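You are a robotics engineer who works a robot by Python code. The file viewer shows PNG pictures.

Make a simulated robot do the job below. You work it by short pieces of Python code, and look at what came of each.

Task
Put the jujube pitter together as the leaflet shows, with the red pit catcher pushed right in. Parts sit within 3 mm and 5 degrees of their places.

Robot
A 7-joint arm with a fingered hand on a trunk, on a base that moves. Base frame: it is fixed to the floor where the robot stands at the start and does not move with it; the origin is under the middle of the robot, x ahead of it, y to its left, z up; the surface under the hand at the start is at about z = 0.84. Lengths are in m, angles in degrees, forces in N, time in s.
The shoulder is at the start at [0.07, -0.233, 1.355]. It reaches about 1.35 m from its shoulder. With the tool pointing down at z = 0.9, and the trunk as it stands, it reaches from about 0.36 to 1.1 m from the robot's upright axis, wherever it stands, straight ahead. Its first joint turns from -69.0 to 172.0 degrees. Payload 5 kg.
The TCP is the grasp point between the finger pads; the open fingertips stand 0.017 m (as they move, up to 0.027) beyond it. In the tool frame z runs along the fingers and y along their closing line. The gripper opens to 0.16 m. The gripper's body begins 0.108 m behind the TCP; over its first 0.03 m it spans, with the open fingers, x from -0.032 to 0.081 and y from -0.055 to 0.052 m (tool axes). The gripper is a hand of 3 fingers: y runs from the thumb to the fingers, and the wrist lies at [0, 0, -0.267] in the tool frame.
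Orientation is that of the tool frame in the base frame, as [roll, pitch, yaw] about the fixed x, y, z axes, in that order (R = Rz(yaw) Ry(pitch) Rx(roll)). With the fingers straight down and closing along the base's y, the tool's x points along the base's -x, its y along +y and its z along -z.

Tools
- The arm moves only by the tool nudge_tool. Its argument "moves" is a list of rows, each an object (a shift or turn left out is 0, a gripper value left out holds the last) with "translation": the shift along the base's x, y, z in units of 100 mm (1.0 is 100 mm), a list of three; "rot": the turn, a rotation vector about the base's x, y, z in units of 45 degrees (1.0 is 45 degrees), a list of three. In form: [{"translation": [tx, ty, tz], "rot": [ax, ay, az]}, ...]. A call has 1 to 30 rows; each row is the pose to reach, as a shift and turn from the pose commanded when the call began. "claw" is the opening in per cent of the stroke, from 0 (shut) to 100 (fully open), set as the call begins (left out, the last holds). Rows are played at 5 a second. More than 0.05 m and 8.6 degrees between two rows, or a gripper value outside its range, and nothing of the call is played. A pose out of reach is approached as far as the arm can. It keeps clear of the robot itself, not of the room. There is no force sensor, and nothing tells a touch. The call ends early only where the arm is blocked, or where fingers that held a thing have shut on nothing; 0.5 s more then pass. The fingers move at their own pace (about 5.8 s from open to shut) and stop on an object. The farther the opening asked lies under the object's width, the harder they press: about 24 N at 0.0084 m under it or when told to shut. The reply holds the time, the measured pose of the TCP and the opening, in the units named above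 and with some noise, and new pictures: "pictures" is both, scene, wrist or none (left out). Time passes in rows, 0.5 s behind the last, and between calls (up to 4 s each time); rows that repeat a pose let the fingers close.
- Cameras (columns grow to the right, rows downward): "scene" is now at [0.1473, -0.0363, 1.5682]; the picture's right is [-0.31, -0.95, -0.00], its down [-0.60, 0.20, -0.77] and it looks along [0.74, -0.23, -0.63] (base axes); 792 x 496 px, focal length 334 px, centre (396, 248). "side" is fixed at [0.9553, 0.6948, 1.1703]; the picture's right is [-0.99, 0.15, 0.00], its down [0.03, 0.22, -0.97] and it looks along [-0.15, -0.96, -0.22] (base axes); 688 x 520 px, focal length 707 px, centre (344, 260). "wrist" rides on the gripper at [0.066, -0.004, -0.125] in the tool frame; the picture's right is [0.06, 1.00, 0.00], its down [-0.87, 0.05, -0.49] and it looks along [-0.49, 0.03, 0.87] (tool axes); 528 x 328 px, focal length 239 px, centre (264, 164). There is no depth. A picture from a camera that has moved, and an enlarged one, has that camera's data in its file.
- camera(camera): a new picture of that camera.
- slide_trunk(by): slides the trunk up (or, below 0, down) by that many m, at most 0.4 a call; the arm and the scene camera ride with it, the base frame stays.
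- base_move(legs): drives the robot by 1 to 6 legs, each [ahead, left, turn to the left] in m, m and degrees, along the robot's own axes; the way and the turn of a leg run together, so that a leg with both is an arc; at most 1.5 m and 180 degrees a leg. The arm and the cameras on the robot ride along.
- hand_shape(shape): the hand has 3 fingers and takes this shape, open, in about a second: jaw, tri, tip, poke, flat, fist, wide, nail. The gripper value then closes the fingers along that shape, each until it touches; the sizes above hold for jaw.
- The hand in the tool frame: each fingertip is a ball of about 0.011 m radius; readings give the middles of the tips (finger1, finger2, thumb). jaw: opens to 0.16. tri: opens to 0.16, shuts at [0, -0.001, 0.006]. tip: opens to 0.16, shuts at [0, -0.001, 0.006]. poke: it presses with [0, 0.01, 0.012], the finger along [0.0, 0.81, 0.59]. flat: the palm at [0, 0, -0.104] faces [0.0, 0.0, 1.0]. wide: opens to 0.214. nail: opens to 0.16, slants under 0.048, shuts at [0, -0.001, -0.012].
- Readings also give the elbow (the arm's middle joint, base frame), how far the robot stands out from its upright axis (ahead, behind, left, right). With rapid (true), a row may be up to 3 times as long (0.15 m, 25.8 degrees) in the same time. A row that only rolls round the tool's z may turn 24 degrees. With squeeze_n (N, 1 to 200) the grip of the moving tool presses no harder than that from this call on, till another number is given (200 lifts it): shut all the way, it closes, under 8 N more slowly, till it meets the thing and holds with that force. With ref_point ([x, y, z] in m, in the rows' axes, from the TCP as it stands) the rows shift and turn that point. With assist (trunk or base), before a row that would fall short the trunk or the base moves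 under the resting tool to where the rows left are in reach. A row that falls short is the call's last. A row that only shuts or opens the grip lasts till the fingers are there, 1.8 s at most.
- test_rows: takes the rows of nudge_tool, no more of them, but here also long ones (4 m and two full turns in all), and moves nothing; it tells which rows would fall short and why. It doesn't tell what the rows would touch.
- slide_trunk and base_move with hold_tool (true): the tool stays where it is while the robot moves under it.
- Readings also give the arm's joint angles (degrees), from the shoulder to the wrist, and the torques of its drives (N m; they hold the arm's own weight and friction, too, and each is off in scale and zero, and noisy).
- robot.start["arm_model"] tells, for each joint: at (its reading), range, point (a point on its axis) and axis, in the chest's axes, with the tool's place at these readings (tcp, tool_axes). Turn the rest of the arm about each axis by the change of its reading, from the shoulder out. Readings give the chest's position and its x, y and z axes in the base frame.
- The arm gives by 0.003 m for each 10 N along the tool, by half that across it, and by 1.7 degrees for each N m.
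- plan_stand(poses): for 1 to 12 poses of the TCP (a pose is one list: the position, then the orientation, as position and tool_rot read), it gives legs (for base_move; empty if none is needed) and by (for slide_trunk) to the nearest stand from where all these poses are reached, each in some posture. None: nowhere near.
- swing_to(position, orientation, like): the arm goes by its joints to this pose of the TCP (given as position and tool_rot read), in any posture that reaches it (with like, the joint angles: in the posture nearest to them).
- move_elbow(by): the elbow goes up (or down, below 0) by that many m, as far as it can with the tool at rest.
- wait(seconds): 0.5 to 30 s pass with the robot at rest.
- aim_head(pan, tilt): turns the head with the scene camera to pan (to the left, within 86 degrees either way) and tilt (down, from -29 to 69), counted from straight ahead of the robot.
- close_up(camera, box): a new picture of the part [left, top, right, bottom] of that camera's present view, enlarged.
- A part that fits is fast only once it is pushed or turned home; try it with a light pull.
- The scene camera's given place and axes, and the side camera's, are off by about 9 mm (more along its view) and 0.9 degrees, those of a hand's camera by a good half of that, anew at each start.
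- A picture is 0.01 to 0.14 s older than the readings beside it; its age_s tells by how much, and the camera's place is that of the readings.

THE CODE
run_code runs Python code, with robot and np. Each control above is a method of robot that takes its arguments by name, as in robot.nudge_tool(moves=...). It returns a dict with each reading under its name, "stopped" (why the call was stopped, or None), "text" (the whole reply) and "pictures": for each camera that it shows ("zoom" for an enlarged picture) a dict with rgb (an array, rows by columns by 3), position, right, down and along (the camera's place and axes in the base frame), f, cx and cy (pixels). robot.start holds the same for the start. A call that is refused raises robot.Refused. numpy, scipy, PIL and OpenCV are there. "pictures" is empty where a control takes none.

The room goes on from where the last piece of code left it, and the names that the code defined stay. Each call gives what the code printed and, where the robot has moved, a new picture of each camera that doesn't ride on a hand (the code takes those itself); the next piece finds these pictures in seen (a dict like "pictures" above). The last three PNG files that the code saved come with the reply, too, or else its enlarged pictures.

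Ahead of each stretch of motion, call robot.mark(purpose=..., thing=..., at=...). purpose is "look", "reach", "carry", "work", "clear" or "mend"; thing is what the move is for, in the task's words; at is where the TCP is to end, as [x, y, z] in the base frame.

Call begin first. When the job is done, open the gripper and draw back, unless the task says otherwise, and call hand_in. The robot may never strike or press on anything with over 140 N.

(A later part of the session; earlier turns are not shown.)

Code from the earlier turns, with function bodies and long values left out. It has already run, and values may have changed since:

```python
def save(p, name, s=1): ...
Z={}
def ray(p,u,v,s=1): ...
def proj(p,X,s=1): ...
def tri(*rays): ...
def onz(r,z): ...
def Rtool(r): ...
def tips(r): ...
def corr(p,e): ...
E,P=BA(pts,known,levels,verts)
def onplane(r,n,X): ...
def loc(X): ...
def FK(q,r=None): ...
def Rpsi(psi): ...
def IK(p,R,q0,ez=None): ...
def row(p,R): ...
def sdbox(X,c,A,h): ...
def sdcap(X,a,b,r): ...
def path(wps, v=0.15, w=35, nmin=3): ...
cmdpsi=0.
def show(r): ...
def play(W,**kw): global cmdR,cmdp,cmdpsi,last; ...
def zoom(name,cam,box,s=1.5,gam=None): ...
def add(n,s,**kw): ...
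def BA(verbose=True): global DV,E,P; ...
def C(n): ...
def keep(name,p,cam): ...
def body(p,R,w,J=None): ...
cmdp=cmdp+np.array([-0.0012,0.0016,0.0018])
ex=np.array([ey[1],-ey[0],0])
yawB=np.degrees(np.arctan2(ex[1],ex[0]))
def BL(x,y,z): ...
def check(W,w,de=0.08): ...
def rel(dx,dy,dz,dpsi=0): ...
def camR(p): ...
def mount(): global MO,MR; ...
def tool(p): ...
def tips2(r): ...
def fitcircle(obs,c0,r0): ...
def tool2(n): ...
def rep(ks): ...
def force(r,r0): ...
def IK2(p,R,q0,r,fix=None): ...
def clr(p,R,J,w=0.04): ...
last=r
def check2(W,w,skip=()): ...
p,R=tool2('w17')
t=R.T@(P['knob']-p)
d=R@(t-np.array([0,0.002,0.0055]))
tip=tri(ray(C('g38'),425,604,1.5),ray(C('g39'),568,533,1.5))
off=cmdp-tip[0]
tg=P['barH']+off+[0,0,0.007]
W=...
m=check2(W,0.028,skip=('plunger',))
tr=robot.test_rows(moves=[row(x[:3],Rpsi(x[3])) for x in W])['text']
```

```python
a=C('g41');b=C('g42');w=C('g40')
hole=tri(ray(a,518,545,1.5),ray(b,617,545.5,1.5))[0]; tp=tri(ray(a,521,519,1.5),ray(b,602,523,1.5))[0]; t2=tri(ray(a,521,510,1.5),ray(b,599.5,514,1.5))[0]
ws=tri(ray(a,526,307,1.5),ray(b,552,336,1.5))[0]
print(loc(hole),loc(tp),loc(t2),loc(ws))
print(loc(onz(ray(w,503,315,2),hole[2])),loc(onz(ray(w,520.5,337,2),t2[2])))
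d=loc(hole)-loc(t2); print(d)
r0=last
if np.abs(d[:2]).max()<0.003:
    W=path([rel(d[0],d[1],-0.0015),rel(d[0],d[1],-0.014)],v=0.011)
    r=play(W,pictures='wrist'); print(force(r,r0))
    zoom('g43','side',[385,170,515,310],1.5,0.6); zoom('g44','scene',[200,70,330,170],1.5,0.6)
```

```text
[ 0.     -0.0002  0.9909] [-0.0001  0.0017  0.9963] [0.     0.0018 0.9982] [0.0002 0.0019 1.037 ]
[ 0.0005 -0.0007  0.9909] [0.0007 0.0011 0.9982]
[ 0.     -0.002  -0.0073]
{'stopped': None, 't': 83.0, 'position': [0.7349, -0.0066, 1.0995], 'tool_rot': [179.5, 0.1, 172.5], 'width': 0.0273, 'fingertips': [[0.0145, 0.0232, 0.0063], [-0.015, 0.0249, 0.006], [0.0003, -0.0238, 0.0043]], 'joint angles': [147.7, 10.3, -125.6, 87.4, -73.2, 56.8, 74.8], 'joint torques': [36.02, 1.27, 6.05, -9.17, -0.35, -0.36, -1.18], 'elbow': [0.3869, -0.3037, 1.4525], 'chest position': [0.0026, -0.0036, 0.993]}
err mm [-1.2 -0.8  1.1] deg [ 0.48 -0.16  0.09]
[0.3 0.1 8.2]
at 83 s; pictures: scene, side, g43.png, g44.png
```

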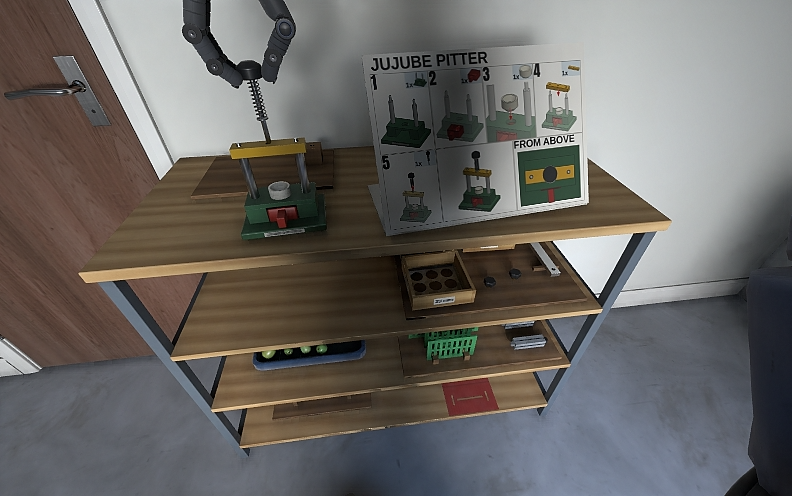

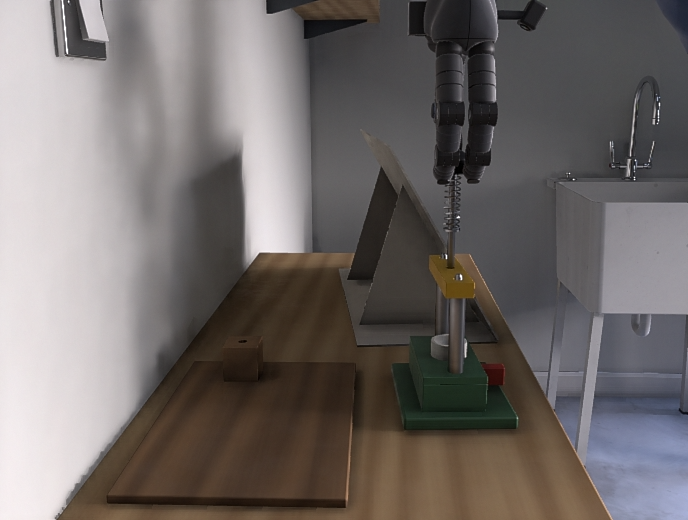

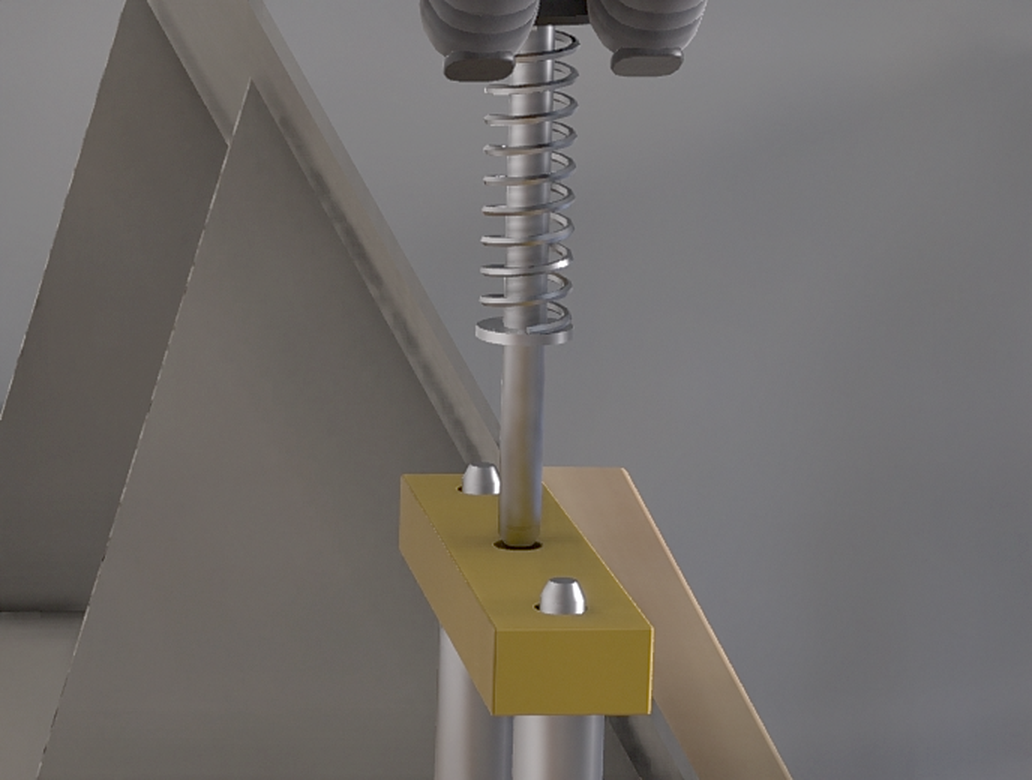

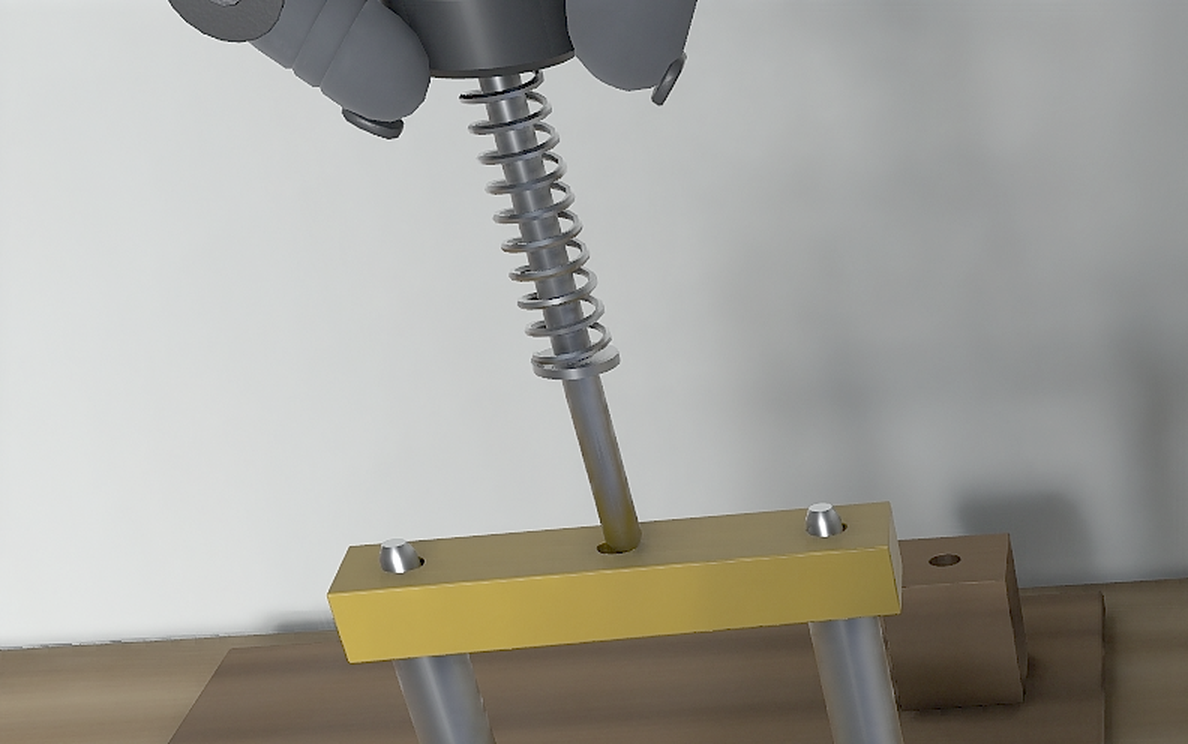

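```python
zoom('g45','scene',[190,25,310,115],1.5,0.6); zoom('g46','scene',[238,120,300,160],1.5,0.8); zoom('g47','wrist',[220,70,320,140],2,0.6)
a=C('g43');b=C('g44')
hole=tri(ray(a,518,545,1.5),ray(b,617.5,546.5,1.5))[0]; t2=tri(ray(a,519.5,535,1.5),ray(b,622,539,1.5))[0]; ws=tri(ray(a,524,331,1.5),ray(b,576,361,1.5))[0]
print(loc(hole),loc(t2),loc(ws))
```

```text
[ 0.     -0.0002  0.9908] [-0.0004 -0.0016  0.9925] [-0.0002 -0.0016  1.0318]
at 83 s; pictures: g45.png, g46.png, g47.png
```

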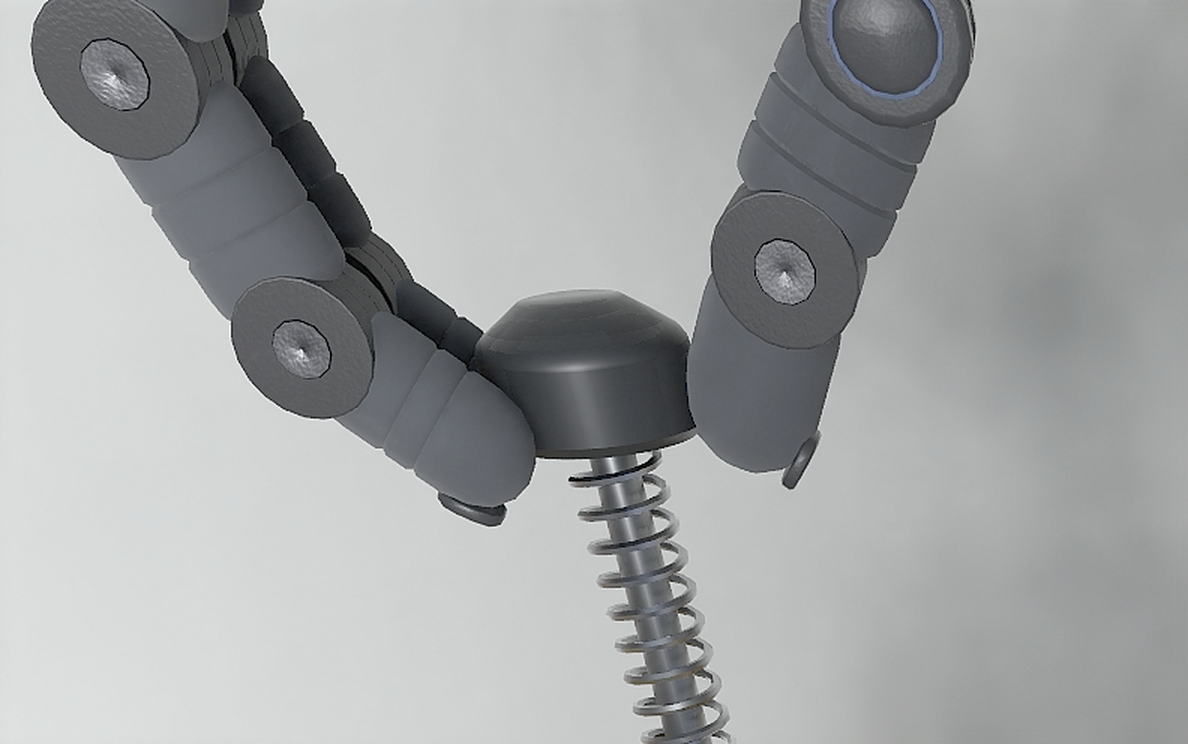

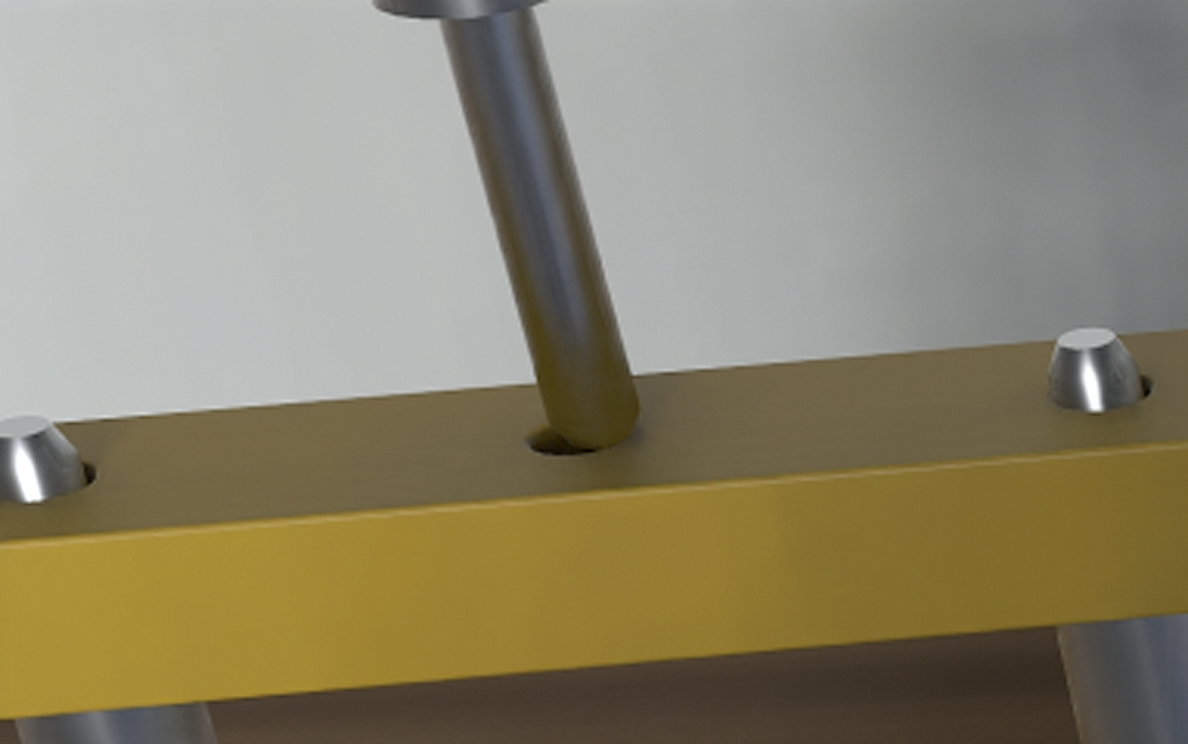

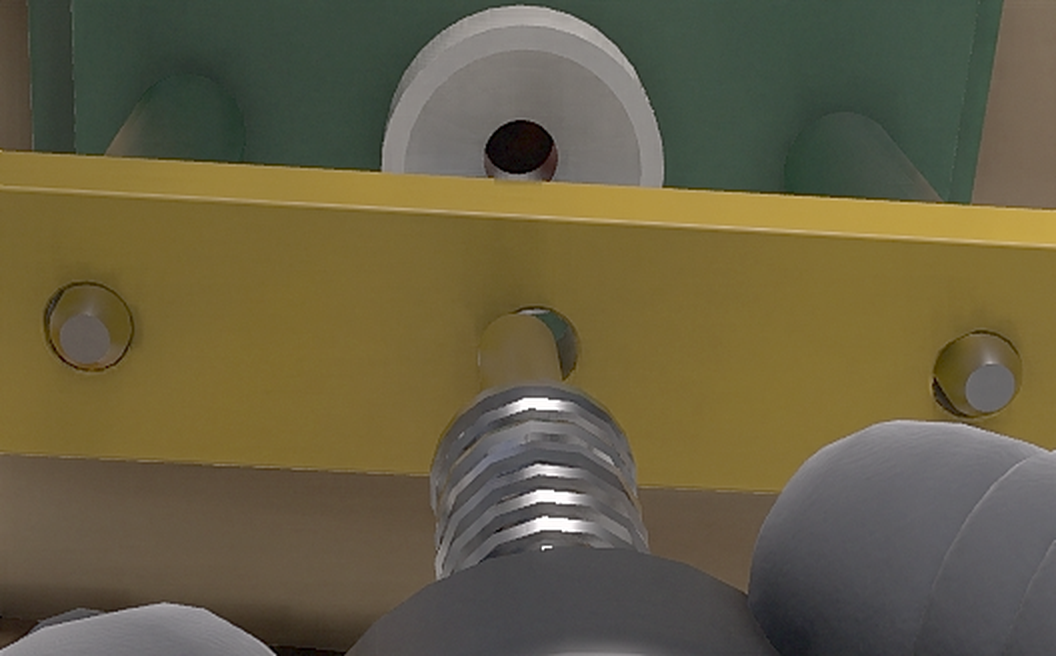

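```python
robot.mark(purpose='mend',thing='plunger',at=(cmdp+[0,0.001,0.004]).tolist())
r=play([rel(0,0,0.002),rel(0.0001,0.0004,0.004),rel(0.0002,0.001,0.0042),rel(0.0002,0.001,0.0042)],pictures='wrist'); print(force(r,r0))
zoom('g48','side',[410,230,495,295],1.5,0.6); zoom('g49','scene',[238,120,300,160],1.5,0.8); zoom('g50','wrist',[220,70,320,140],2,0.6);
```

```text
{'stopped': None, 't': 84.1, 'position': [0.7376, -0.0064, 1.1016], 'tool_rot': [179.8, 0.0, 172.5], 'width': 0.0269, 'fingertips': [[0.0151, 0.0217, 0.0063], [-0.0152, 0.0231, 0.0055], [-0.0003, -0.0244, 0.0043]], 'joint angles': [148.2, 9.7, -126.6, 87.0, -72.5, 57.7, 74.7], 'joint torques': [41.35, 2.27, 7.81, -12.37, -0.28, -0.28, -1.17], 'elbow': [0.3817, -0.2977, 1.458], 'chest position': [0.0031, -0.0037, 0.9925]}
err mm [ 1.2 -1.6 -1. ] deg [ 0.2  -0.03  0.09]
[ 0.3 -0.2  0.3]
at 84 s; pictures: scene, side, g48.png, g49.png, g50.png
```

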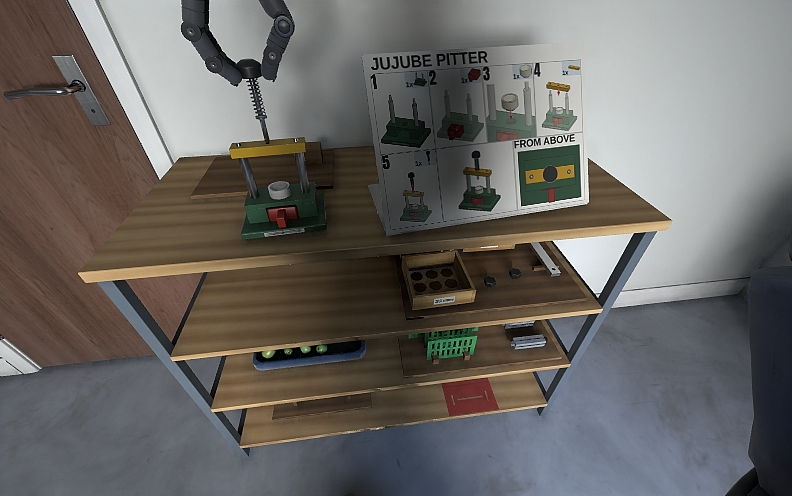

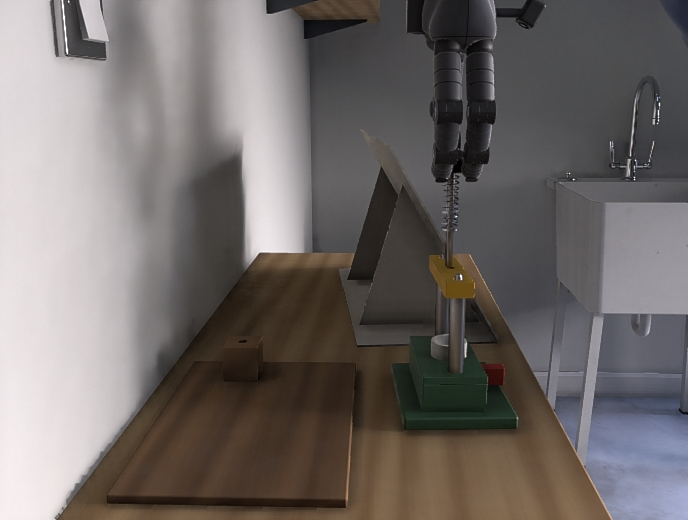

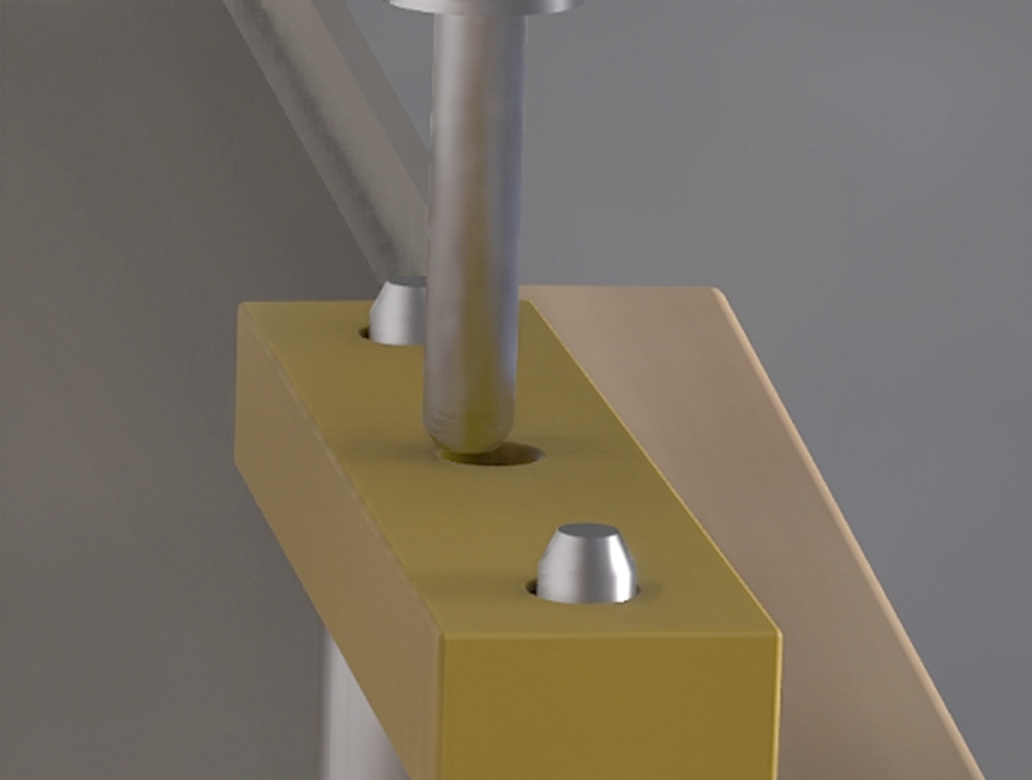

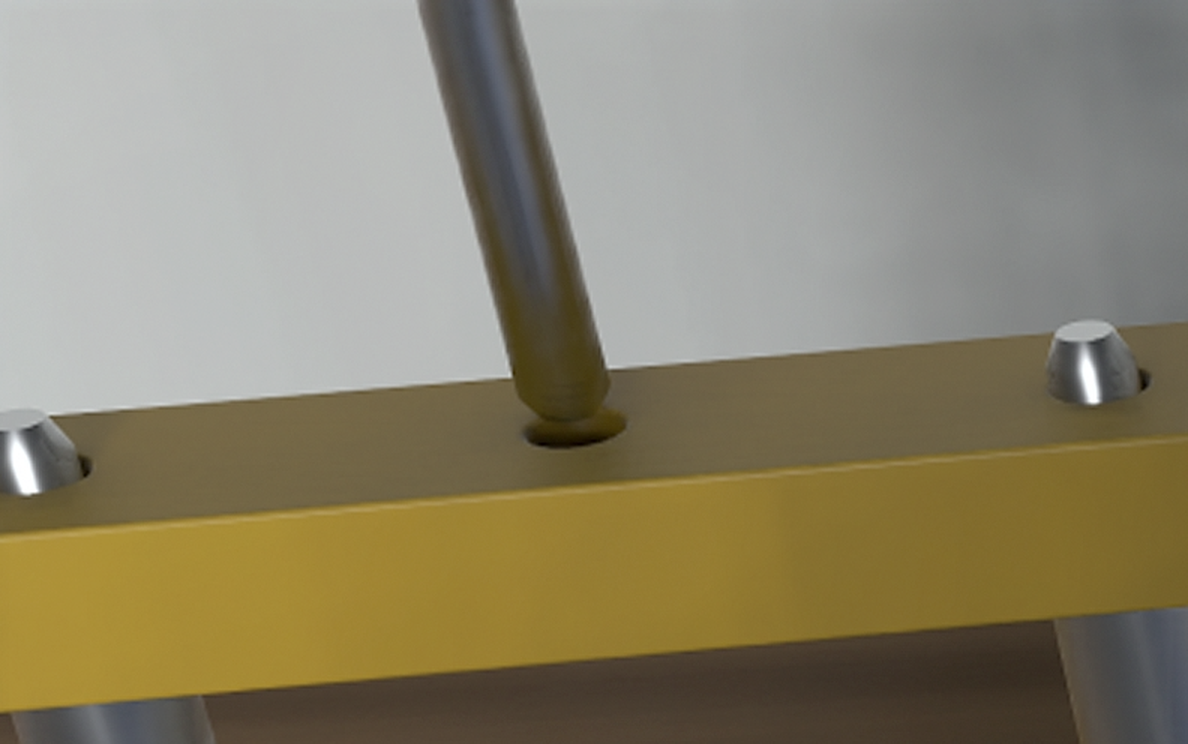

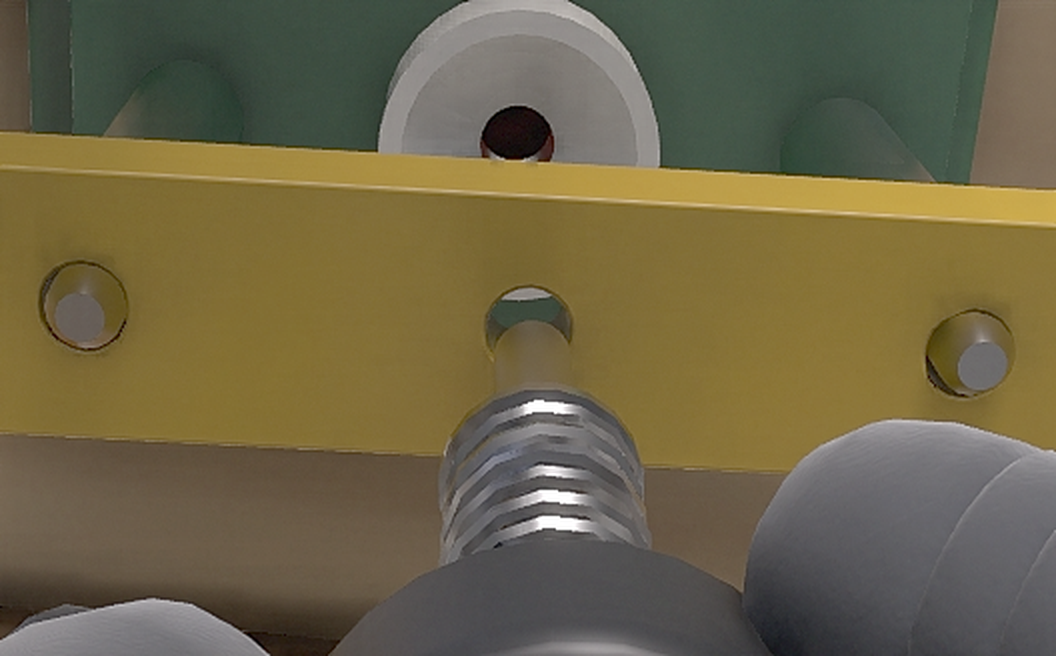

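```python
r=play([rel(-0.0006,0,-0.0003),rel(-0.0012,0,-0.001),rel(-0.0012,0,-0.001)],pictures='wrist'); print(force(r,r0))
zoom('g48','side',[410,230,495,295],1.5,0.6); zoom('g49','scene',[238,120,300,160],1.5,0.8); zoom('g50','wrist',[220,70,320,140],2,0.6);
```

```text
{'stopped': None, 't': 84.9, 'position': [0.735, -0.0063, 1.1015], 'tool_rot': [179.9, 0.1, 172.5], 'width': 0.0269, 'fingertips': [[0.0151, 0.0217, 0.0063], [-0.0152, 0.0231, 0.0055], [-0.0003, -0.0244, 0.0043]], 'joint angles': [148.2, 9.8, -126.4, 87.4, -72.5, 57.5, 75.0], 'joint torques': [40.49, 2.61, 7.93, -12.69, -0.17, -0.38, -1.16], 'elbow': [0.3816, -0.3003, 1.4559], 'chest position': [0.0031, -0.0036, 0.9925]}
err mm [-0.3 -1.6 -0.1] deg [ 0.09 -0.11  0.09]
[-0.2 -0.5  0.2]
at 85 s; pictures: scene, side, g48.png, g49.png, g50.png
```

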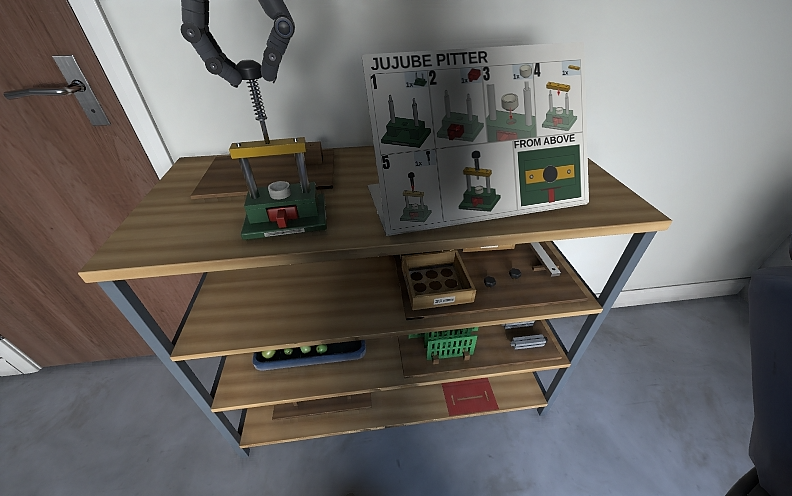

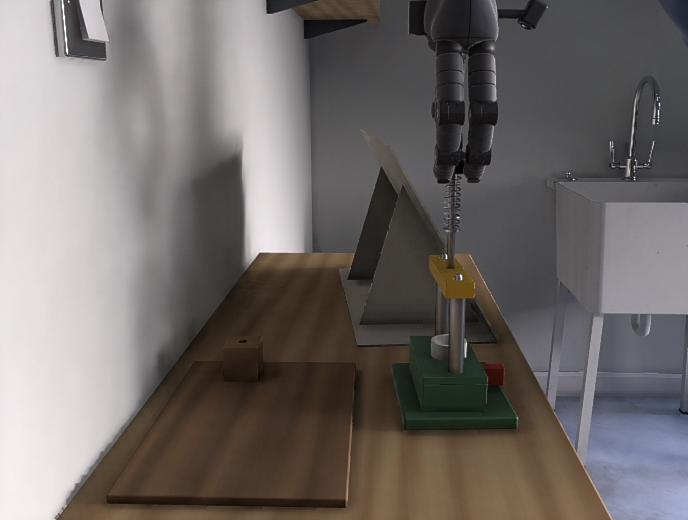

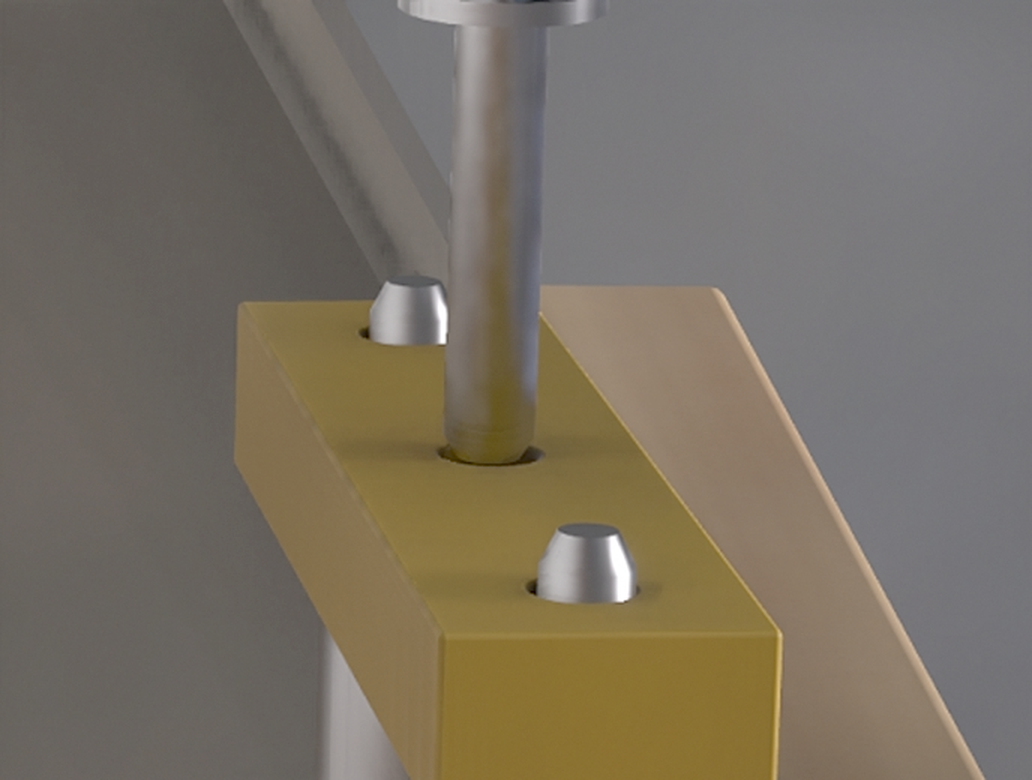

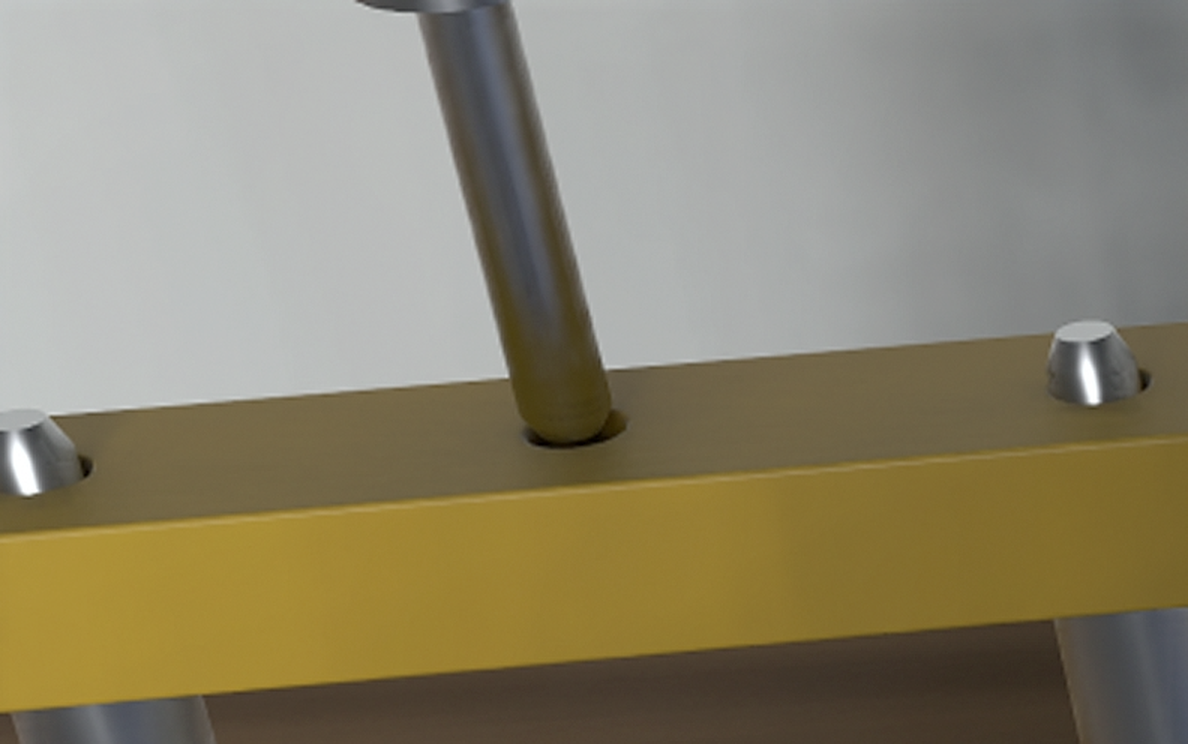

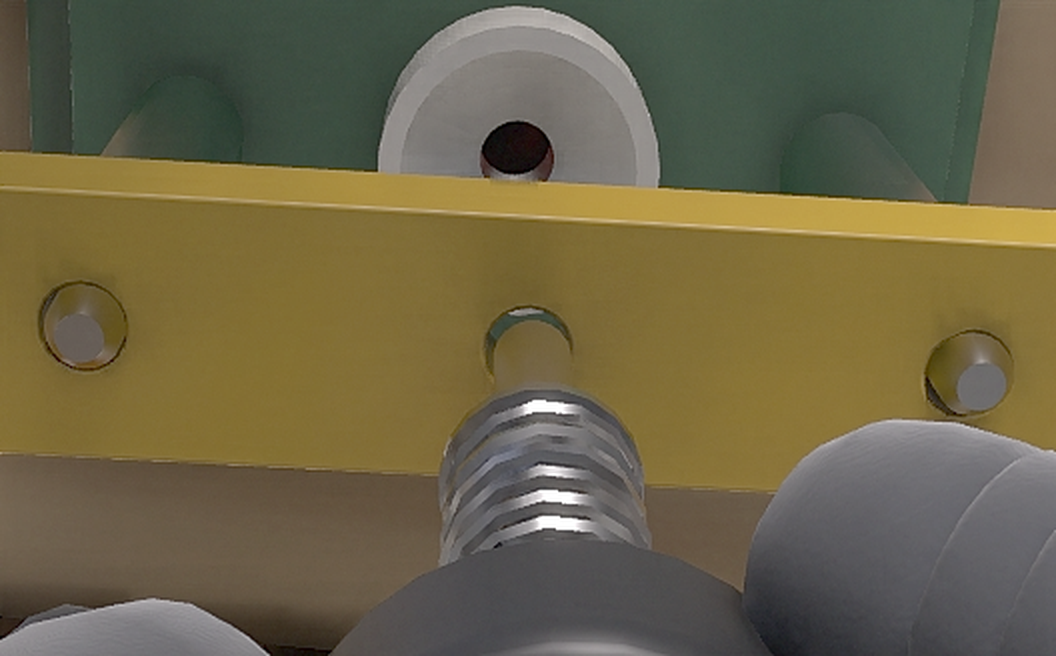

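```python
robot.mark(purpose='carry',thing='plunger',at=(cmdp+[0,0,-0.04]).tolist())
r=play(path([rel(0,0,-0.005)],v=0.01)); F=force(r,r0); print(F)
if F[2]<2.5:
    r=play(path([rel(0,0,-0.0345)],v=0.02)); print(force(r,r0))
zoom('g51','side',[385,170,515,320],1.5,0.6); zoom('g52','scene',[200,60,340,180],1.5,0.6);
```

```text
{'stopped': None, 't': 86.1, 'position': [0.7353, -0.0057, 1.0949], 'tool_rot': [179.9, 0.0, 172.4], 'width': 0.0269, 'fingertips': [[0.0151, 0.0217, 0.0063], [-0.0152, 0.0231, 0.0055], [-0.0003, -0.0244, 0.0043]], 'joint angles': [147.9, 10.1, -126.0, 87.9, -72.3, 56.9, 75.7], 'joint torques': [40.14, 3.16, 8.55, -12.39, -0.13, -0.4, -1.09], 'elbow': [0.389, -0.3046, 1.4514], 'chest position': [0.0031, -0.0036, 0.9925]}
err mm [ 0.  -1.  -1.7] deg [ 0.1  -0.01 -0.01]
[-0.  -0.7  0.3]
{'stopped': None, 't': 88.6, 'position': [0.7344, -0.0071, 1.0624], 'tool_rot': [179.8, 0.0, 172.5], 'width': 0.0264, 'fingertips': [[0.0152, 0.0223, 0.0067], [-0.0148, 0.0249, 0.0058], [0.0003, -0.0238, 0.0048]], 'joint angles': [145.3, 11.9, -124.1, 90.9, -71.0, 53.1, 78.9], 'joint torques': [39.38, 1.01, 8.4, -10.71, -0.31, -0.37, -1.17], 'elbow': [0.4042, -0.3196, 1.4357], 'chest position': [0.0029, -0.0038, 0.9926]}
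err mm [-0.9 -2.4  0.3] deg [ 0.2  -0.03  0.09]
[ 0.9 -0.8  3.4]
at 89 s; pictures: scene, side, g51.png, g52.png
```

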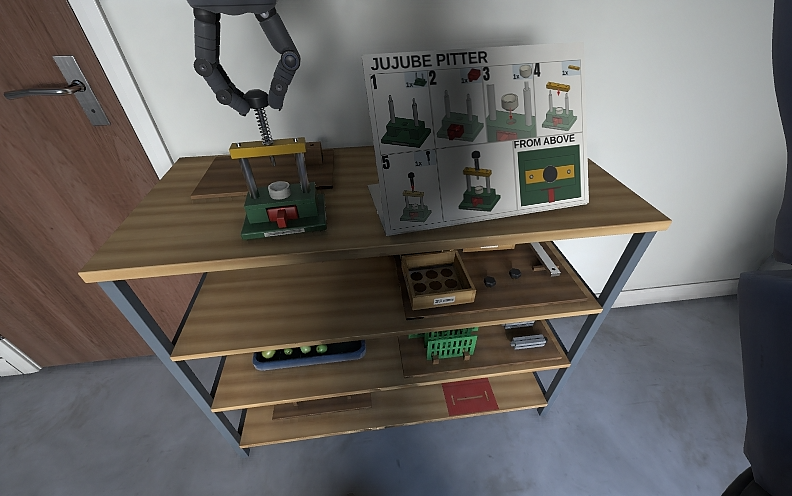

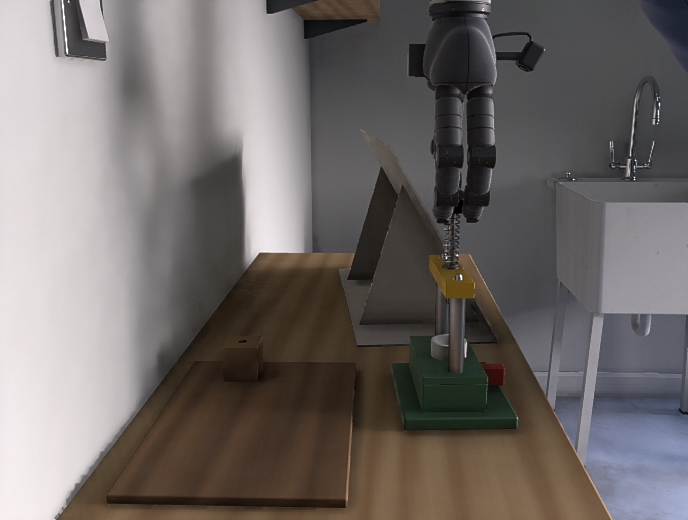

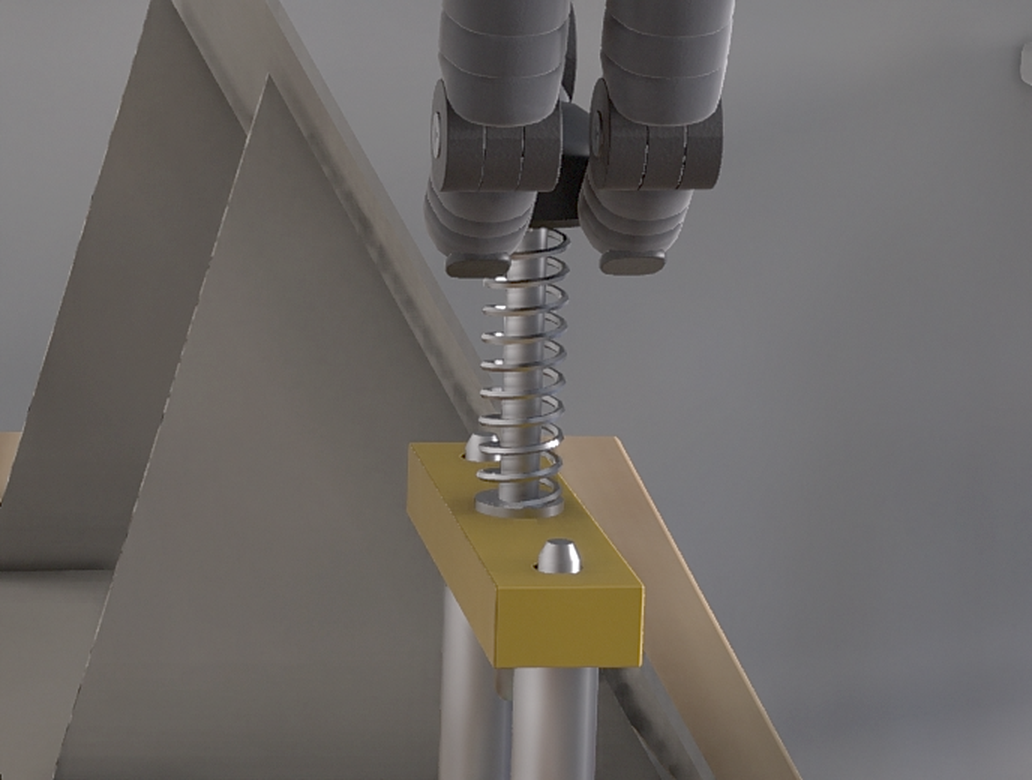

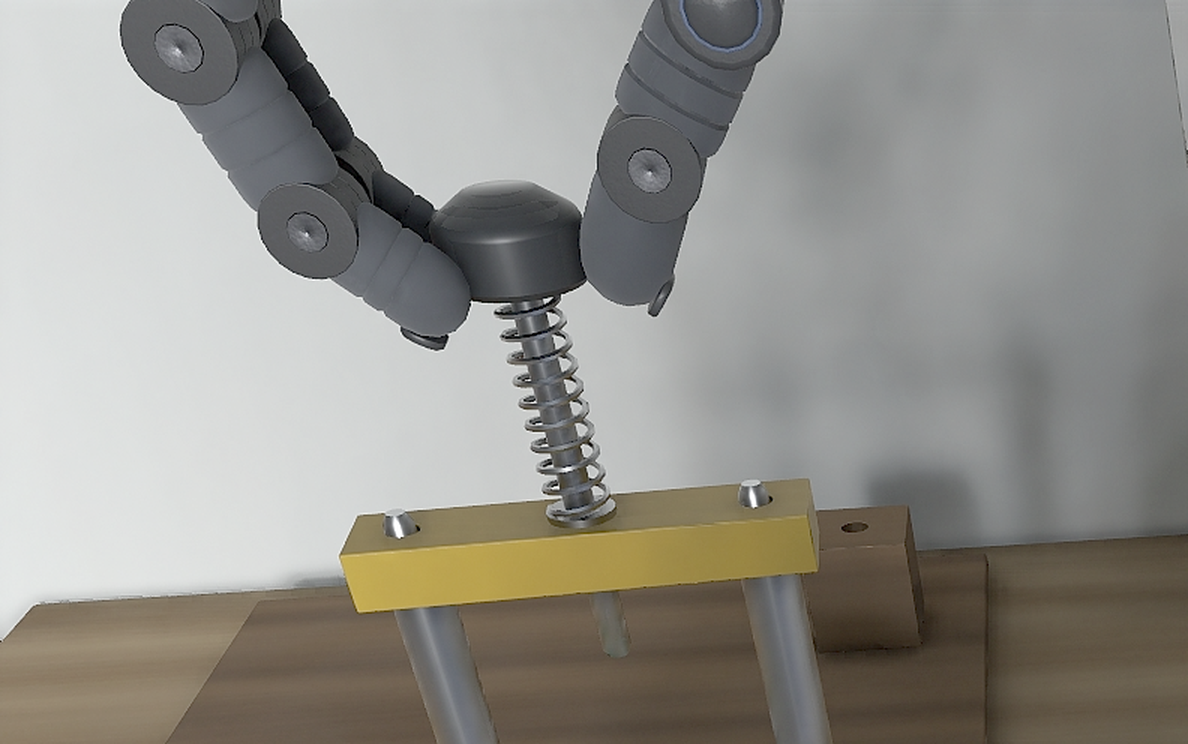

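```python
HELD=np.zeros((0,4))
W=path([rel(-0.03,0,0.025),rel(-0.11,0,0.075)],v=0.1)
m=check2(W,0.07,skip=('plunger',)); tr=robot.test_rows(moves=[row(x[:3],Rpsi(x[3])) for x in W])['text']; print(tr)
robot.mark(purpose='clear',thing='plunger',at=W[-1][:3].tolist())
r=play([rel(0,0,0)]*2,claw=44)
if m>0.01: r=play(W)
zoom('e1','side',[360,180,560,440],1.6,0.7); zoom('e2','scene',[210,80,350,250],1.6,0.7); zoom('e3','side',[440,325,570,435],1.5,0.6);
```

```text
9 rows {'shelf': (0.078, 0), 'wall': (0.29, 0), 'switch': (0.282, 0), 'bracket': (0.127, 0), 'postL': (0.051, 0), 'postR': (0.051, 0), 'house': (0.154, 0), 'leaf': (0.097, 0), 'bar': (0.055, 0)} infeasible [] step 0.02 0.0
every row is in reach
fingertips at the last pose, as now bent (base frame): [[0.615, 0.034, 1.13], [0.645, 0.032, 1.13], [0.624, -0.015, 1.131]]
{'stopped': None, 't': 90.2, 'position': [0.7357, -0.0071, 1.0603], 'tool_rot': [179.8, 0.0, 172.5], 'width': 0.0698, 'fingertips': [[0.0151, 0.0443, 0.0061], [-0.0152, 0.0453, 0.006], [0.0006, -0.0473, 0.0047]], 'joint angles': [145.3, 12.0, -124.1, 91.0, -70.9, 53.0, 79.0], 'joint torques': [41.73, 1.1, 9.28, -11.57, -0.23, -0.37, -1.16], 'elbow': [0.4042, -0.3196, 1.4357], 'chest position': [0.0031, -0.0038, 0.9925]}
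err mm [ 0.4 -2.4 -1.8] deg [ 0.2  -0.03  0.09]
{'stopped': None, 't': 93.1, 'position': [0.6266, 0.0089, 1.1347], 'tool_rot': [179.9, 0.0, 172.5], 'width': 0.0698, 'fingertips': [[0.0151, 0.0443, 0.0061], [-0.0152, 0.0453, 0.006], [0.0006, -0.0473, 0.0047]], 'joint angles': [153.4, 14.3, -118.1, 98.1, -74.2, 58.6, 84.0], 'joint torques': [33.95, 1.35, 8.08, -12.19, -0.18, -0.31, -1.14], 'elbow': [0.3357, -0.34, 1.4818], 'chest position': [0.0025, -0.0037, 0.9935]}
err mm [ 0.4 -1.  -2.4] deg [ 0.1  -0.01  0.09]
at 93 s; pictures: scene, side, e1.png, e2.png, e3.png
```

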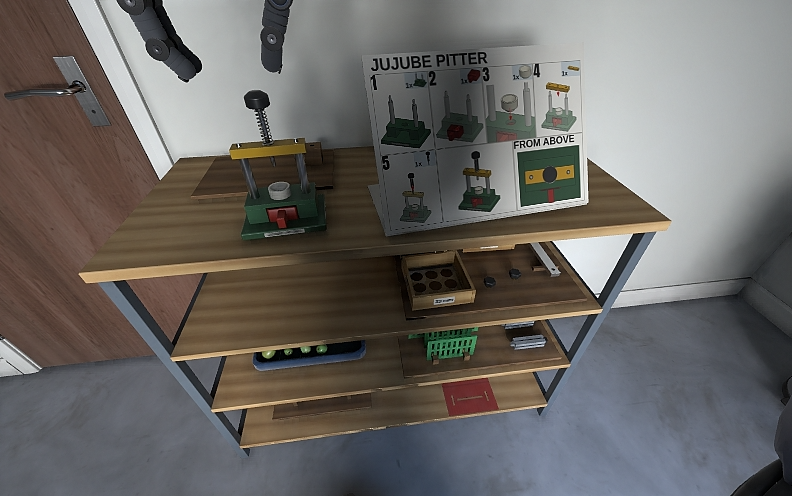

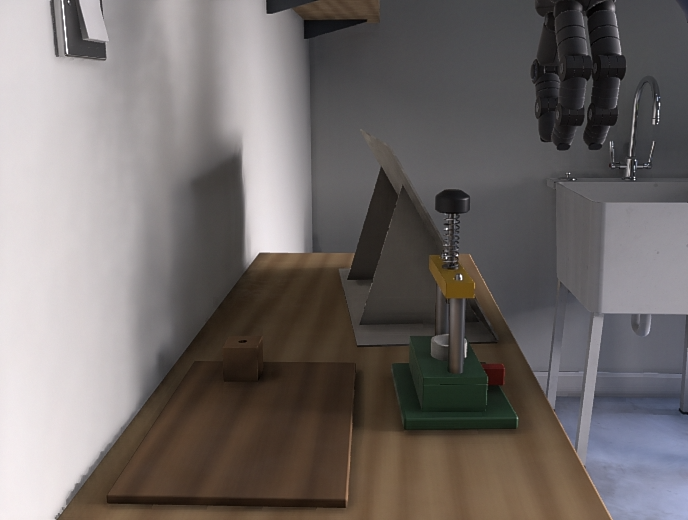

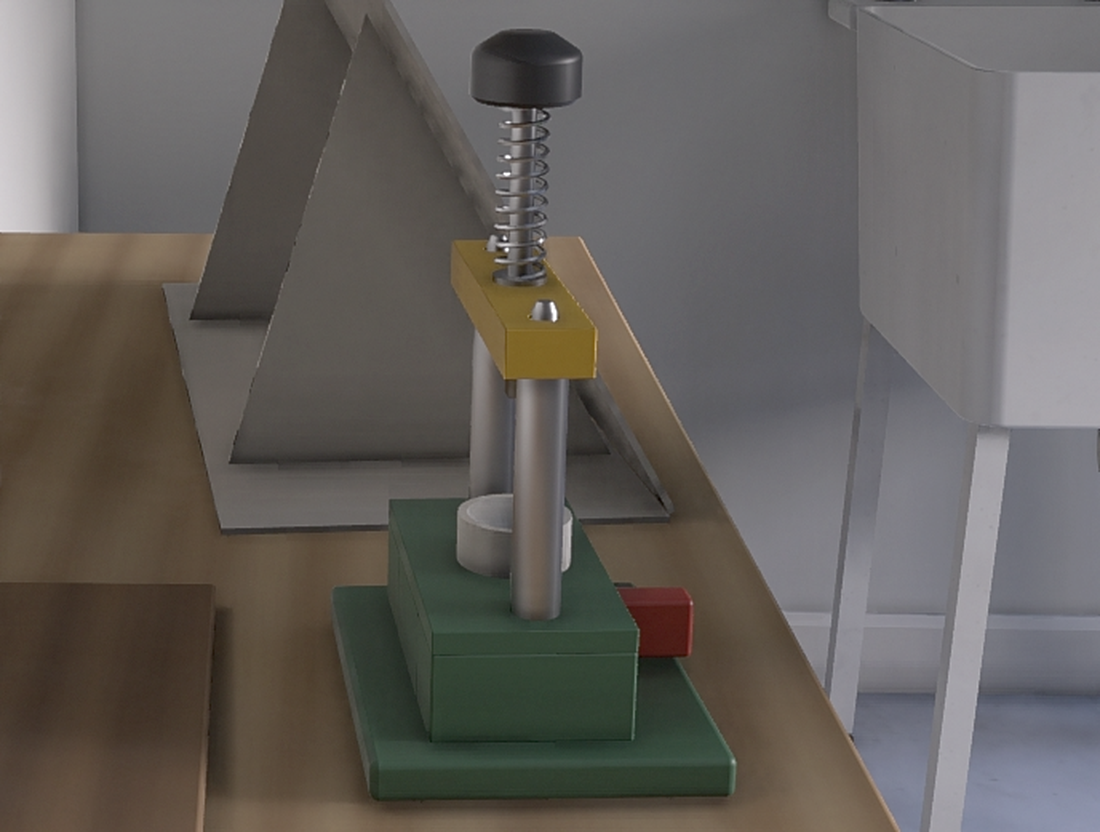

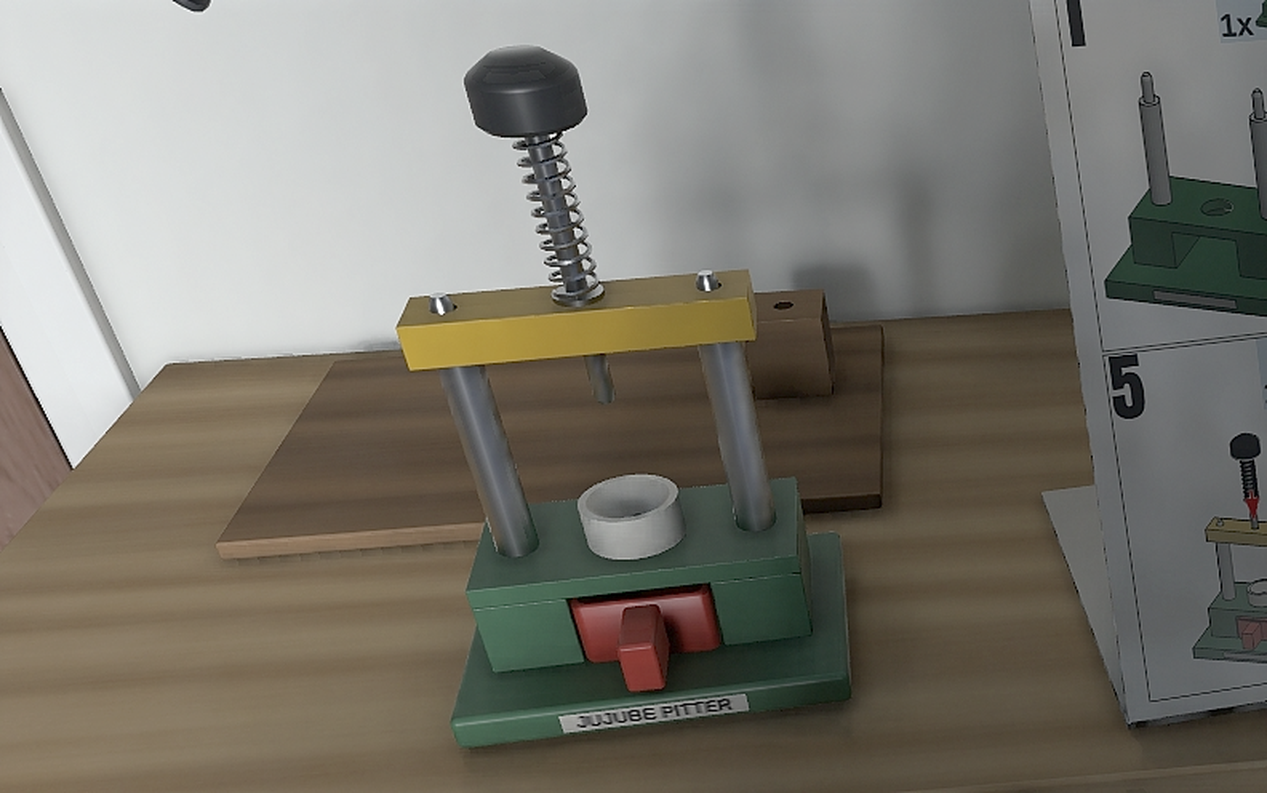

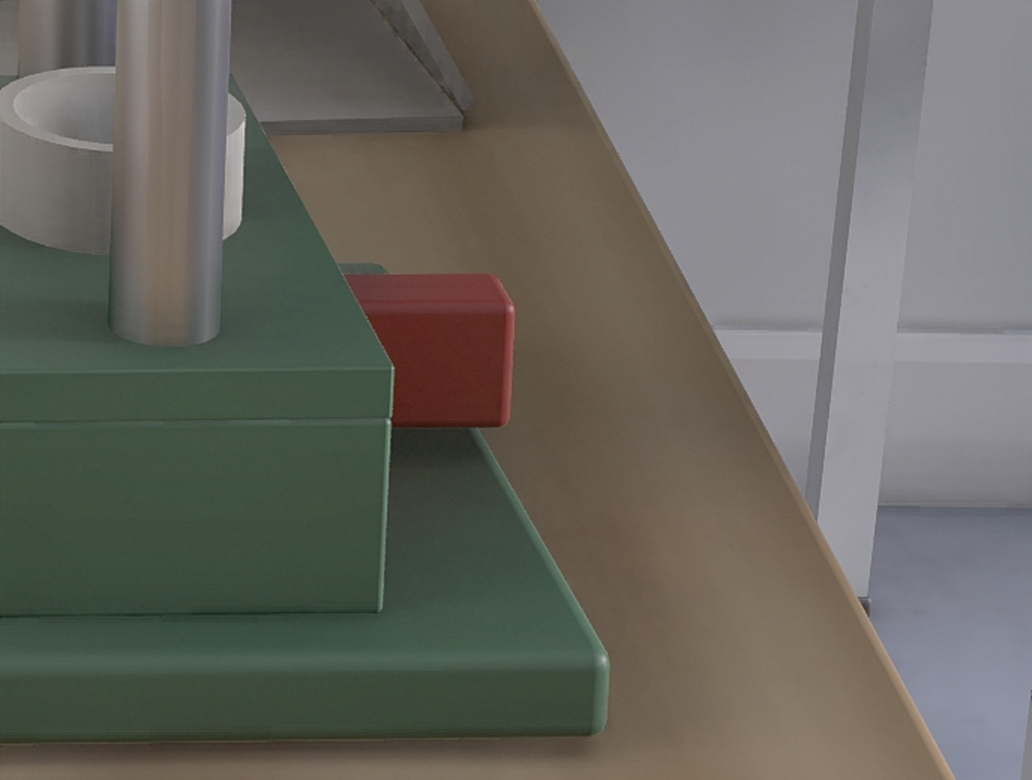

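```python
a=C('e1');b=C('e2')
kn=tri(ray(a,526.5,75,1.6),ray(b,526,97,1.6))[0]; ws=tri(ray(a,519,277,1.6),ray(b,578,294,1.6))[0]; cp=tri(ray(a,515,513,1.6),ray(b,628,499,1.6))[0]
print('knob',loc(kn),'washer',loc(ws),'cup',loc(cp),'barFL',loc(tri(ray(a,596,329,1.6),ray(b,397,327,1.6))[0]))
zoom('e4','scene',[505,140,595,212],1.6,0.7); zoom('e5','scene',[238,185,330,243],1.6,0.7); zoom('e6','wrist',[200,90,330,180],2.5,0.7);
```

```text
knob [-0.0003 -0.0004  1.0593] washer [ 0.0002 -0.0005  0.9921] cup [-0.0007  0.0005  0.9102] barFL [-0.0134  0.0593  0.9907]
at 93 s; pictures: e4.png, e5.png, e6.png
```

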